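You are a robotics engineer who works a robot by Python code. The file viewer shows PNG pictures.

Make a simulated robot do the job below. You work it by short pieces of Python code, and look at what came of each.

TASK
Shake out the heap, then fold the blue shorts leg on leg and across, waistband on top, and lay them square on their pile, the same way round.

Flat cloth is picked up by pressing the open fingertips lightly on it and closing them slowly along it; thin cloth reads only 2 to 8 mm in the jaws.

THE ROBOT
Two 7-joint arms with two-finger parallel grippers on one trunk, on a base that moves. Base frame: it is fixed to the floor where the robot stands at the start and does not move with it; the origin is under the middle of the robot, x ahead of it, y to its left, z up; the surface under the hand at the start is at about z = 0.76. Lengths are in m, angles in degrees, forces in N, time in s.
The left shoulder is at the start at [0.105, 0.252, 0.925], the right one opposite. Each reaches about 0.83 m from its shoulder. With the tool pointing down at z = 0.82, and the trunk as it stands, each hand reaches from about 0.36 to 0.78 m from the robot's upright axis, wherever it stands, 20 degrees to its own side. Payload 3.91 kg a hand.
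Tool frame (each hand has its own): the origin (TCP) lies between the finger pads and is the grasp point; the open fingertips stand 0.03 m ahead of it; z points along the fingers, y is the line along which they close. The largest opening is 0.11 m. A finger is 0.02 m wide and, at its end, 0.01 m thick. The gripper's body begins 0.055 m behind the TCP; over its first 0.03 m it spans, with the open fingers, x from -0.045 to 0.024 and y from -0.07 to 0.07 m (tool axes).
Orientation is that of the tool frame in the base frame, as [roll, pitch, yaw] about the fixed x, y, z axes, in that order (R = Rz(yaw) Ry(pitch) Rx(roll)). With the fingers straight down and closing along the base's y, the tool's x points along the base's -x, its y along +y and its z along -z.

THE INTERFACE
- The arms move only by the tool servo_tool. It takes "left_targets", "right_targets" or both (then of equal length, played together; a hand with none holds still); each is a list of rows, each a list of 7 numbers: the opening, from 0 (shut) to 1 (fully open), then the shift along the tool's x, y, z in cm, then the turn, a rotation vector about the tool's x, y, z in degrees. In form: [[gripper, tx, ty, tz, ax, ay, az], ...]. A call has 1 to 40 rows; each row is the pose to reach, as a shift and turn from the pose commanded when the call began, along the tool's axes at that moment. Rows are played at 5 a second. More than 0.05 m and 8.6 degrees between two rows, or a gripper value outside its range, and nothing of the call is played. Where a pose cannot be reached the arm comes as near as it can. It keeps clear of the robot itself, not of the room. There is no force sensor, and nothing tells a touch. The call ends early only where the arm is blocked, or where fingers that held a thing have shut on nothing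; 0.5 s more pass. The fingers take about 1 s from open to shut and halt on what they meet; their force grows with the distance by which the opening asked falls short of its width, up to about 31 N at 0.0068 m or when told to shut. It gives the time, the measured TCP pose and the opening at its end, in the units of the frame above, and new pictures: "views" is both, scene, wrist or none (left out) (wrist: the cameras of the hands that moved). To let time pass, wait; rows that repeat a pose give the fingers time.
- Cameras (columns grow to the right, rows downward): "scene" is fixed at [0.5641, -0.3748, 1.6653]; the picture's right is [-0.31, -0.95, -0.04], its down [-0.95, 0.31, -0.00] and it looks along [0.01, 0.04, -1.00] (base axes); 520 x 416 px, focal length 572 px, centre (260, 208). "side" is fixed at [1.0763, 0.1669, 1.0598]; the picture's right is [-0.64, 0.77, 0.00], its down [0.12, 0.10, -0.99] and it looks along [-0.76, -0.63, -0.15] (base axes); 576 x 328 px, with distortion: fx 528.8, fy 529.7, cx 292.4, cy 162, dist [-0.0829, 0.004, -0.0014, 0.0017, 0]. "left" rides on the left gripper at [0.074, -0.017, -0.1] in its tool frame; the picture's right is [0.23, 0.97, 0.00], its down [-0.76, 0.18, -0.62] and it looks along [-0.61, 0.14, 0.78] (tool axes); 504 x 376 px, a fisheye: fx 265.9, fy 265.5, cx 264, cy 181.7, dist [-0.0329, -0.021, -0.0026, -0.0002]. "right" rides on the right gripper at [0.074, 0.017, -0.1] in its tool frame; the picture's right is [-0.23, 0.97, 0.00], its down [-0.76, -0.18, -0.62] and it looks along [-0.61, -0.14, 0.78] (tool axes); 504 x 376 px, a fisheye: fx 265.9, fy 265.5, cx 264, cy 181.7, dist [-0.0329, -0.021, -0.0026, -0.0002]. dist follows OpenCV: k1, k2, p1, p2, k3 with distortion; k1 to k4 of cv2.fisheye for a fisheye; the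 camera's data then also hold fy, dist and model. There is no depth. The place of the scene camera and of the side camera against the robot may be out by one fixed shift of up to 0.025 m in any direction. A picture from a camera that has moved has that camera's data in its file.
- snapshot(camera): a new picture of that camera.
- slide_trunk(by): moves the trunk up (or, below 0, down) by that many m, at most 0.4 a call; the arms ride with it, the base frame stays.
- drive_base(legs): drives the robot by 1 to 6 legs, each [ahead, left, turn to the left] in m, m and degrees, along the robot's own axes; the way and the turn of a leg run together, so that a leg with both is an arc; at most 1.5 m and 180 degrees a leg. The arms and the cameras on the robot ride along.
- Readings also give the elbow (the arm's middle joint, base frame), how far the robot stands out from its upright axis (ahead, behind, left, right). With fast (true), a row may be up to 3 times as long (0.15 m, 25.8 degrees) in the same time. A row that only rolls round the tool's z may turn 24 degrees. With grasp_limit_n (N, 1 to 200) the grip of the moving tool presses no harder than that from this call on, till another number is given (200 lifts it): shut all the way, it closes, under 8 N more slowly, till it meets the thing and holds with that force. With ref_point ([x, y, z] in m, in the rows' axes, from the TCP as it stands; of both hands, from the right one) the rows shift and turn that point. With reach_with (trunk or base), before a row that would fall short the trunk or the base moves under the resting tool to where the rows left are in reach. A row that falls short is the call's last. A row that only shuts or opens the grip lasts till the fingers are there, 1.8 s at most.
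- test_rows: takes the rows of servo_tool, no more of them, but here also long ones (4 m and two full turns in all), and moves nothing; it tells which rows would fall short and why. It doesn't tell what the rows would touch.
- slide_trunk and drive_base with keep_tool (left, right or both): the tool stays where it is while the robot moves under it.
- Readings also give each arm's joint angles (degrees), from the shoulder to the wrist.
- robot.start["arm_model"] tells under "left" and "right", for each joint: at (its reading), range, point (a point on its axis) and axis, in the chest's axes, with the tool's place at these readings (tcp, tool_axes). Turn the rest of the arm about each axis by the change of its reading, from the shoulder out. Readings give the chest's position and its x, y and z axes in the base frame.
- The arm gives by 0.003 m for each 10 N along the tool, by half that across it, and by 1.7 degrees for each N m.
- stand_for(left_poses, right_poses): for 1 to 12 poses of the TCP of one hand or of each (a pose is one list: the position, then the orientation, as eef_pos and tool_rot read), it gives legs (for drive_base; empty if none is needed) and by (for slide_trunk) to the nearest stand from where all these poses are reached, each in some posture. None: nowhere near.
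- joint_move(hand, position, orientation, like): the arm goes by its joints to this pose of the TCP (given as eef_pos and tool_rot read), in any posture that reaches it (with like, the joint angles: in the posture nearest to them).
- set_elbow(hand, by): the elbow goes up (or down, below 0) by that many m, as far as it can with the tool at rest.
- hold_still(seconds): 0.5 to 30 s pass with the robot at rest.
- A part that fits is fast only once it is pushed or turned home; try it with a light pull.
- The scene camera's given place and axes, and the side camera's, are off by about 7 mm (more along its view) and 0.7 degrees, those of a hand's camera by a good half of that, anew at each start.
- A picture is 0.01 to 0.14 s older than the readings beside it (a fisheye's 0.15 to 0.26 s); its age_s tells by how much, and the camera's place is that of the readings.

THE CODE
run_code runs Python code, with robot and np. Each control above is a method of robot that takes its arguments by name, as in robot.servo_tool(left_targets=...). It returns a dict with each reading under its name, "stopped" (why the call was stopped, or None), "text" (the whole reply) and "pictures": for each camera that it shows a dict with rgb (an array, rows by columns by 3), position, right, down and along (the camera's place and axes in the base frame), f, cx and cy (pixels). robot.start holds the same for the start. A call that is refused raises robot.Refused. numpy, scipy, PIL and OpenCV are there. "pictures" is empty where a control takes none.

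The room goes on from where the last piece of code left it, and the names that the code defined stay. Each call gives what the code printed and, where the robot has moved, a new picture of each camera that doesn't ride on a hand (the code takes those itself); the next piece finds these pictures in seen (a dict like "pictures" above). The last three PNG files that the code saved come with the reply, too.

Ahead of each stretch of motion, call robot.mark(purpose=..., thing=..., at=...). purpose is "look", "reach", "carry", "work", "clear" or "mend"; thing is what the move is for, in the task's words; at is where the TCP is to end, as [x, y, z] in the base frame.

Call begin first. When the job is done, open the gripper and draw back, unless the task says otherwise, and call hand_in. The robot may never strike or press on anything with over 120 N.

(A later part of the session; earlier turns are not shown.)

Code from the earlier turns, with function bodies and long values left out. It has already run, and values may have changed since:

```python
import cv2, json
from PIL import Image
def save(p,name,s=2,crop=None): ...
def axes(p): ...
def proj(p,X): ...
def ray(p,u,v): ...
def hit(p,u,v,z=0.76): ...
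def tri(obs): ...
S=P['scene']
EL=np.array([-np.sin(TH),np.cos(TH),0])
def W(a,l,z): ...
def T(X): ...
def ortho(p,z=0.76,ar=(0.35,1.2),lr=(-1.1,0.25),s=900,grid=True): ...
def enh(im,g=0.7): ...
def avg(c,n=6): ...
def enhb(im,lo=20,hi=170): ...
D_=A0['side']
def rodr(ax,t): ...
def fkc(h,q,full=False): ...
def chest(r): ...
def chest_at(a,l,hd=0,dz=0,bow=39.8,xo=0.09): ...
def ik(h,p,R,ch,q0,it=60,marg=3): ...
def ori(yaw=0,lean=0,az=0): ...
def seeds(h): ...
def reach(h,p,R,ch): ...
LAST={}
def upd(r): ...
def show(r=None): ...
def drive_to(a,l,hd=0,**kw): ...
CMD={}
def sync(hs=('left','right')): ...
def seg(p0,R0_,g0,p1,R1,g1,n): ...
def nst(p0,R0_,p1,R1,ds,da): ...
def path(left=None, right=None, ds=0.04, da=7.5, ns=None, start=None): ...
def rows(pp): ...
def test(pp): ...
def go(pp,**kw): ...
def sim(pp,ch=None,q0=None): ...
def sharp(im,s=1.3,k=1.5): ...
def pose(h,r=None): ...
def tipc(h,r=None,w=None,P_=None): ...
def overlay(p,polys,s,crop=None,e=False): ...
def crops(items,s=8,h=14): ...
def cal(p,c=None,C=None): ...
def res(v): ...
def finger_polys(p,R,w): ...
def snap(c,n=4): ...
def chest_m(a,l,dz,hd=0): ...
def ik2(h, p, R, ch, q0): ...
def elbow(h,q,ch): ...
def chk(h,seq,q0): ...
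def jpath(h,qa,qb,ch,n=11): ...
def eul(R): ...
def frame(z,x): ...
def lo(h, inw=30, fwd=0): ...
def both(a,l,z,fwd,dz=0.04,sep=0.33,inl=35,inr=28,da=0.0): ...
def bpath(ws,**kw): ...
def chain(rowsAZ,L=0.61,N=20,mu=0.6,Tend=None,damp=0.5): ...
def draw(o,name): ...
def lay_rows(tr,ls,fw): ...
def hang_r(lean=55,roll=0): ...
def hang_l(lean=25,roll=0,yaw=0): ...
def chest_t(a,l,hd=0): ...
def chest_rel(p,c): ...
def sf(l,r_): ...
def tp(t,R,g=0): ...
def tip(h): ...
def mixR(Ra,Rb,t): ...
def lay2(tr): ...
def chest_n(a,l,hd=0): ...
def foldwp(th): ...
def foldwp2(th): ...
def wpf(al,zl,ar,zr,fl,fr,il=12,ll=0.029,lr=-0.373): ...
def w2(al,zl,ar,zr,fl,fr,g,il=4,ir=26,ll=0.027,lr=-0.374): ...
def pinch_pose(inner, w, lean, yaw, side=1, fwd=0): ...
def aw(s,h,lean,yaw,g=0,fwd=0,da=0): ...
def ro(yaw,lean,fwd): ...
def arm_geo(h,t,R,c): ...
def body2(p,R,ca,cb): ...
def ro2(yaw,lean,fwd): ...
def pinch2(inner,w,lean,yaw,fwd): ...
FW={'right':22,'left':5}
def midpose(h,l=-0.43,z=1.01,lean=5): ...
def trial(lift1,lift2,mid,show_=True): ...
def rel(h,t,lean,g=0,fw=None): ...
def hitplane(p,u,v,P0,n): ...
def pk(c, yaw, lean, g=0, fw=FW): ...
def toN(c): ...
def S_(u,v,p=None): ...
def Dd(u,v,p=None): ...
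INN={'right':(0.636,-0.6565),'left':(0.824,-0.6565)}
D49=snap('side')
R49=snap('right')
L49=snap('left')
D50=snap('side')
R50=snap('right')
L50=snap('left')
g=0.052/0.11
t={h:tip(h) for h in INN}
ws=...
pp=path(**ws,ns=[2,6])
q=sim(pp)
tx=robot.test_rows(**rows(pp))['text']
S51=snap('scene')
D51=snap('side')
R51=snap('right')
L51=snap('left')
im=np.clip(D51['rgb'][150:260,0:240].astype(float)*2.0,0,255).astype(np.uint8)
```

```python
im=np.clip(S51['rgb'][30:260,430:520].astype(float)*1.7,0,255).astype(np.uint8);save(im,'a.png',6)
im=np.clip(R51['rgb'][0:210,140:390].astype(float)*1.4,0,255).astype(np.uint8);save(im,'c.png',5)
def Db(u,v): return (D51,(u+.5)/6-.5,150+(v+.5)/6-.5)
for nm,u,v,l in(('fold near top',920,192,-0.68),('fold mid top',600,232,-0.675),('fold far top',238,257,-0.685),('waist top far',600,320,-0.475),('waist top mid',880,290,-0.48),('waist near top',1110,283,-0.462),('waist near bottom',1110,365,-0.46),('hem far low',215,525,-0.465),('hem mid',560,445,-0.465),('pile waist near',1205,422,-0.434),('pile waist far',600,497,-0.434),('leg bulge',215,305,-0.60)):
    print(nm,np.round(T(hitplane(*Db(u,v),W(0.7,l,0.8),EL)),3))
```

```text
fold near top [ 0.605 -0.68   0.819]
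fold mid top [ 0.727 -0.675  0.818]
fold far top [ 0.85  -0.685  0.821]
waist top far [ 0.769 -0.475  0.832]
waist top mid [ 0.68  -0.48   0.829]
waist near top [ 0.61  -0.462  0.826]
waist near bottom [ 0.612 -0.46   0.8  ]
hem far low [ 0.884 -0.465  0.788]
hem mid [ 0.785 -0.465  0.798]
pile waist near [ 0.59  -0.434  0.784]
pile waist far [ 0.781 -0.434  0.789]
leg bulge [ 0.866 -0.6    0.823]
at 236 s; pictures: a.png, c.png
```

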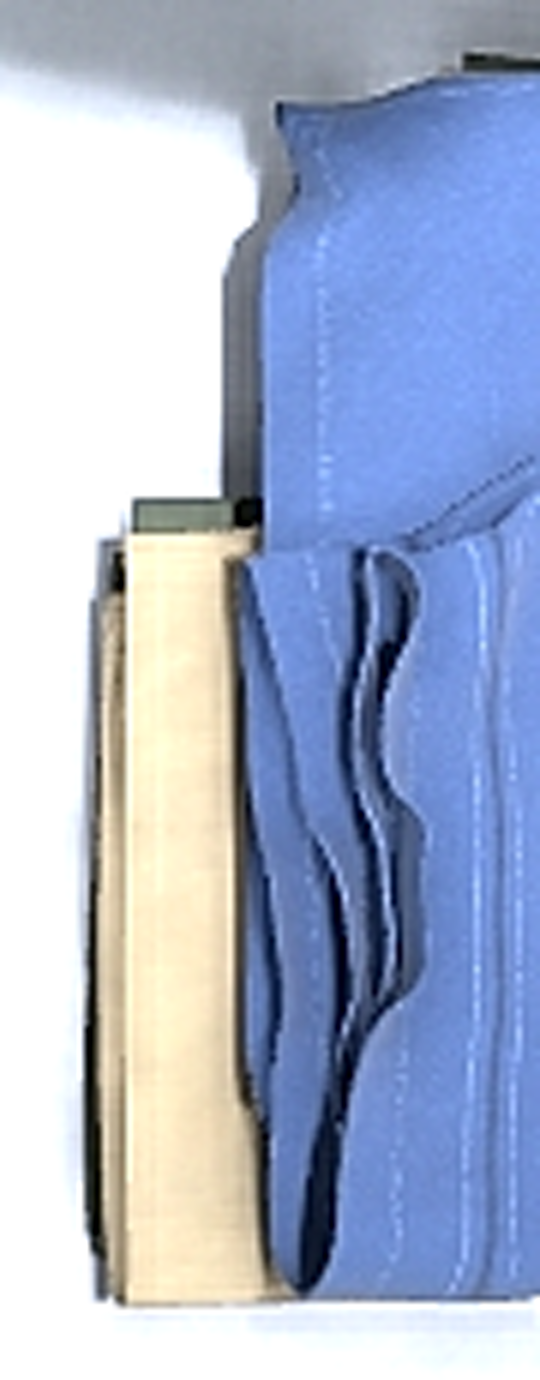

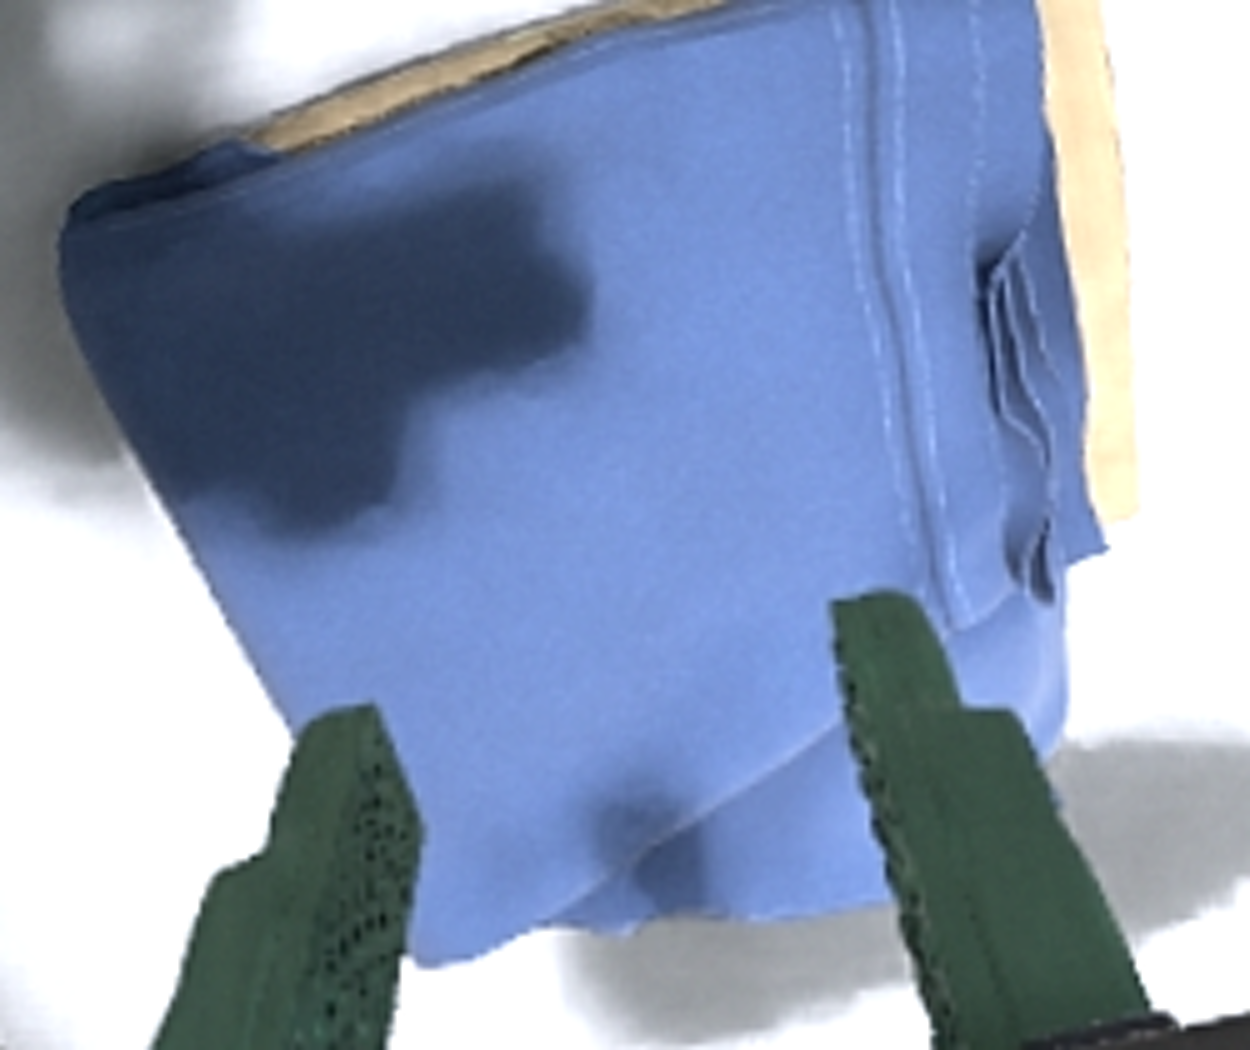

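```python
ws={'right':[tp((0.605,-0.55,1.04),ro2(0,6,12),1.0)],'left':[tp((0.84,-0.46,1.05),ro2(0,2,5),1.0)]}
pp=path(**ws,ns=[4]);tx=robot.test_rows(**rows(pp))['text'];print(tx)
if 'every row' in tx:
    robot.mark(purpose='clear',thing='blue shorts on their pile',at=[float(v) for v in pp['right'][-1][0]])
    go(pp)
S52=snap('scene');D52=snap('side');R52=snap('right');L52=snap('left')
Image.fromarray(np.hstack([cv2.resize(p['rgb'],None,fx=1.8,fy=1.8,interpolation=cv2.INTER_CUBIC) for p in(L52,R52)])).save('c.png')
Image.fromarray(np.hstack([cv2.resize(p['rgb'][:300],None,fx=1.6,fy=1.6) for p in(S,S52)])).save('a.png')
Image.fromarray(np.hstack([cv2.resize(p['rgb'],None,fx=1.5,fy=1.5) for p in(D_,D52)])).save('b.png')
```

```text
every row is in reach
left err mm [-0.6118 -0.5276  0.3324] deg 0.2
right err mm [-0.1959  0.3471 -0.1837] deg 0.2
stopped None clock 237.6
left T [ 0.8368 -0.4616  1.0802] rot [178.1, 5.1, 161.3] w 0.1097 q [153.8, 65.0, -104.2, 103.9, 102.9, -105.4, 95.7] elb [ 0.8285 -0.1691  1.191 ]
right T [ 0.5986 -0.5527  1.069 ] rot [173.9, 12.0, 160.5] w 0.11 q [123.2, -6.7, -67.3, 85.1, 89.9, -99.2, 34.9] elb [ 0.3098 -0.7093  1.1359]
base [ 0.259  -0.2786] -57.89999999999999 chest [ 0.2848 -0.321   1.1126] bow 29.564299761178013 [-0.367, 0.147] [0.53, 0.3, 0.61, 0.31]
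at 238 s; pictures: scene, side, c.png, a.png, b.png
```

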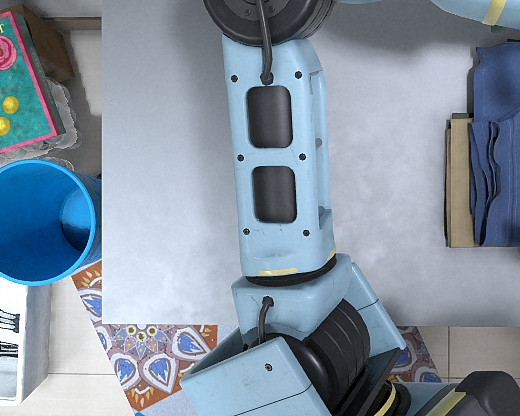

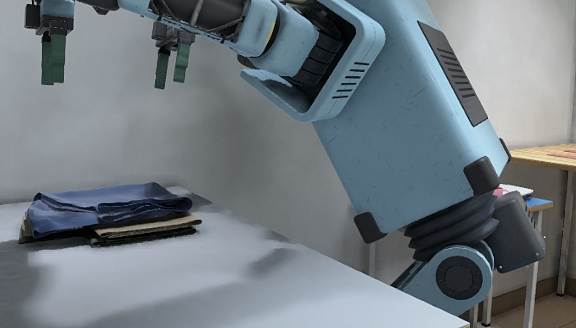

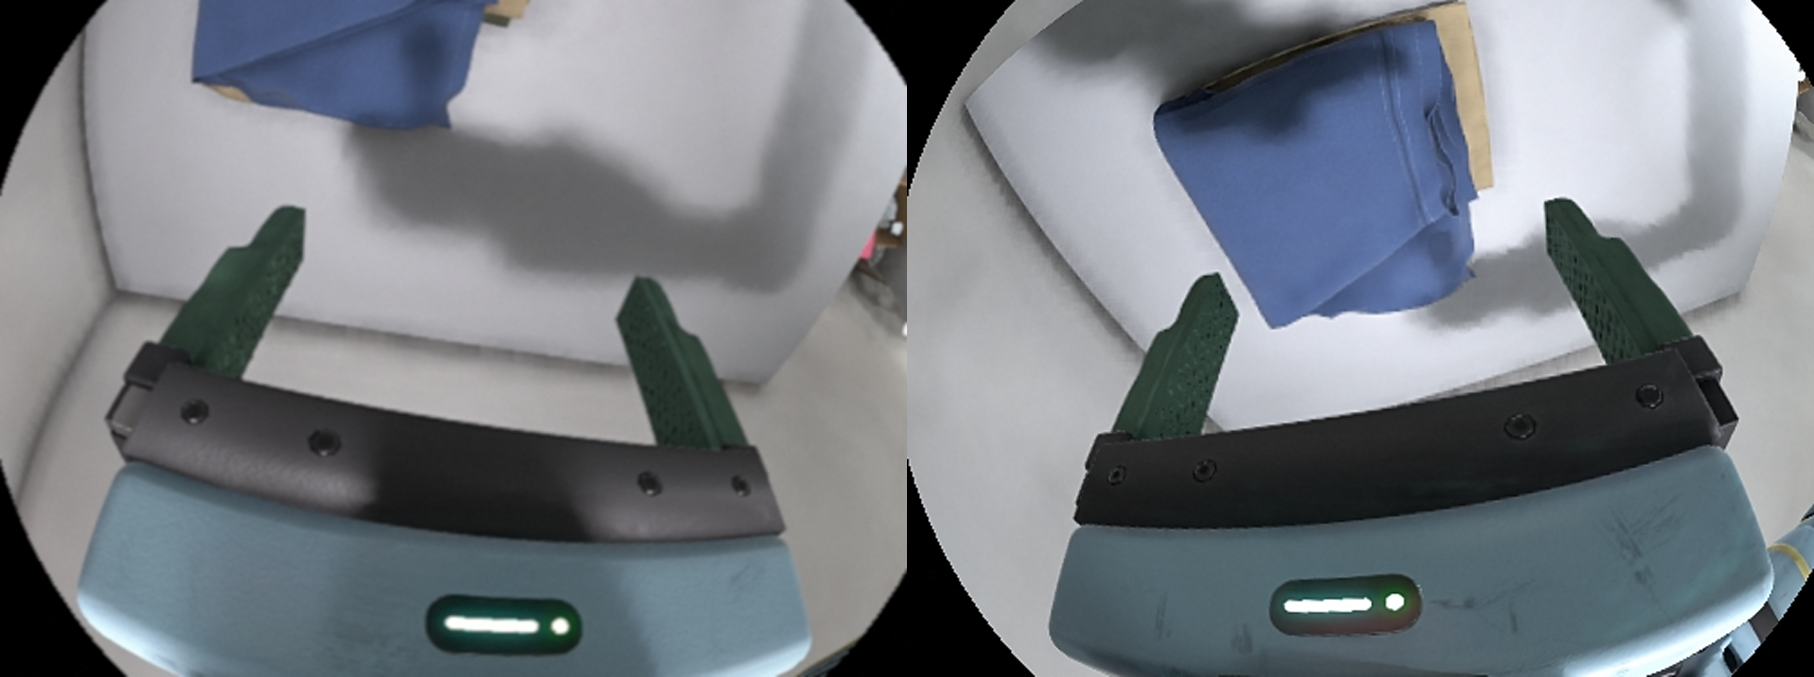

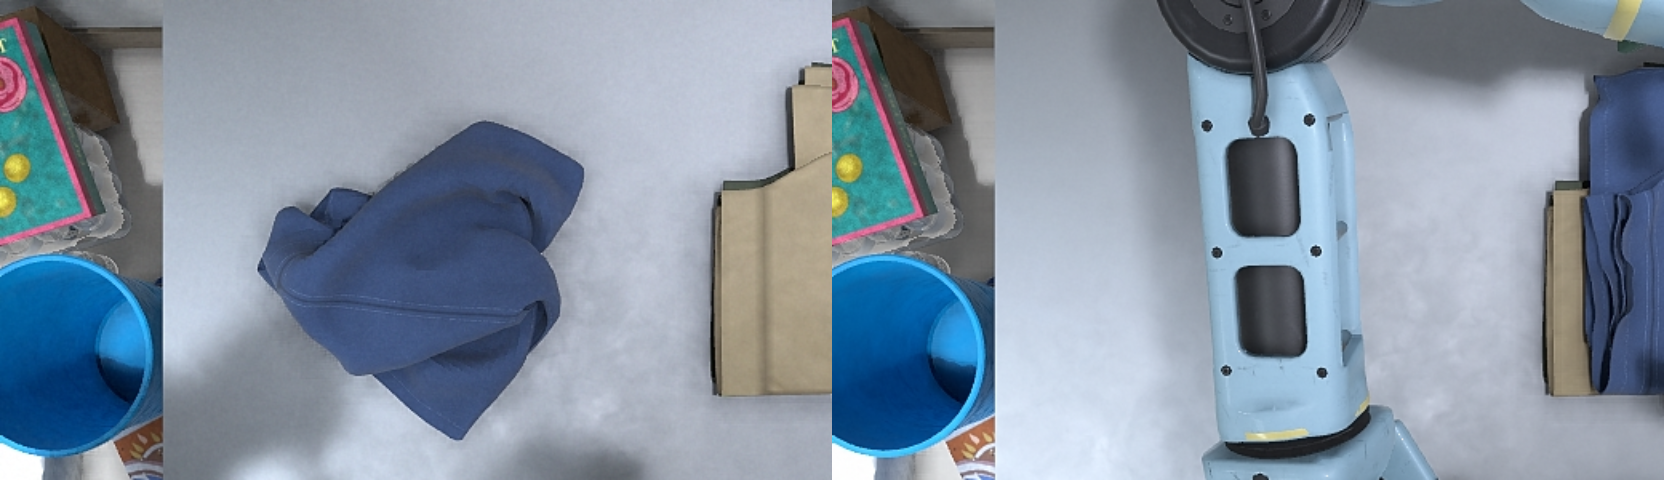

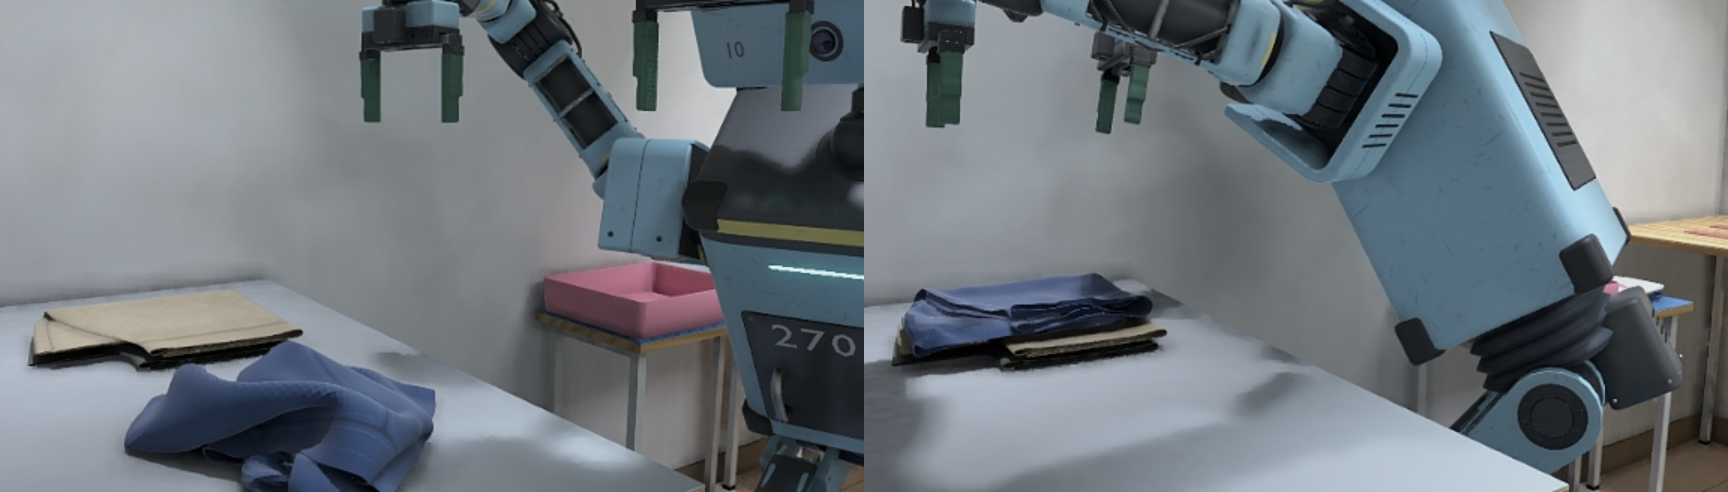

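Request:
hand_in()

```text
Handed in.
```

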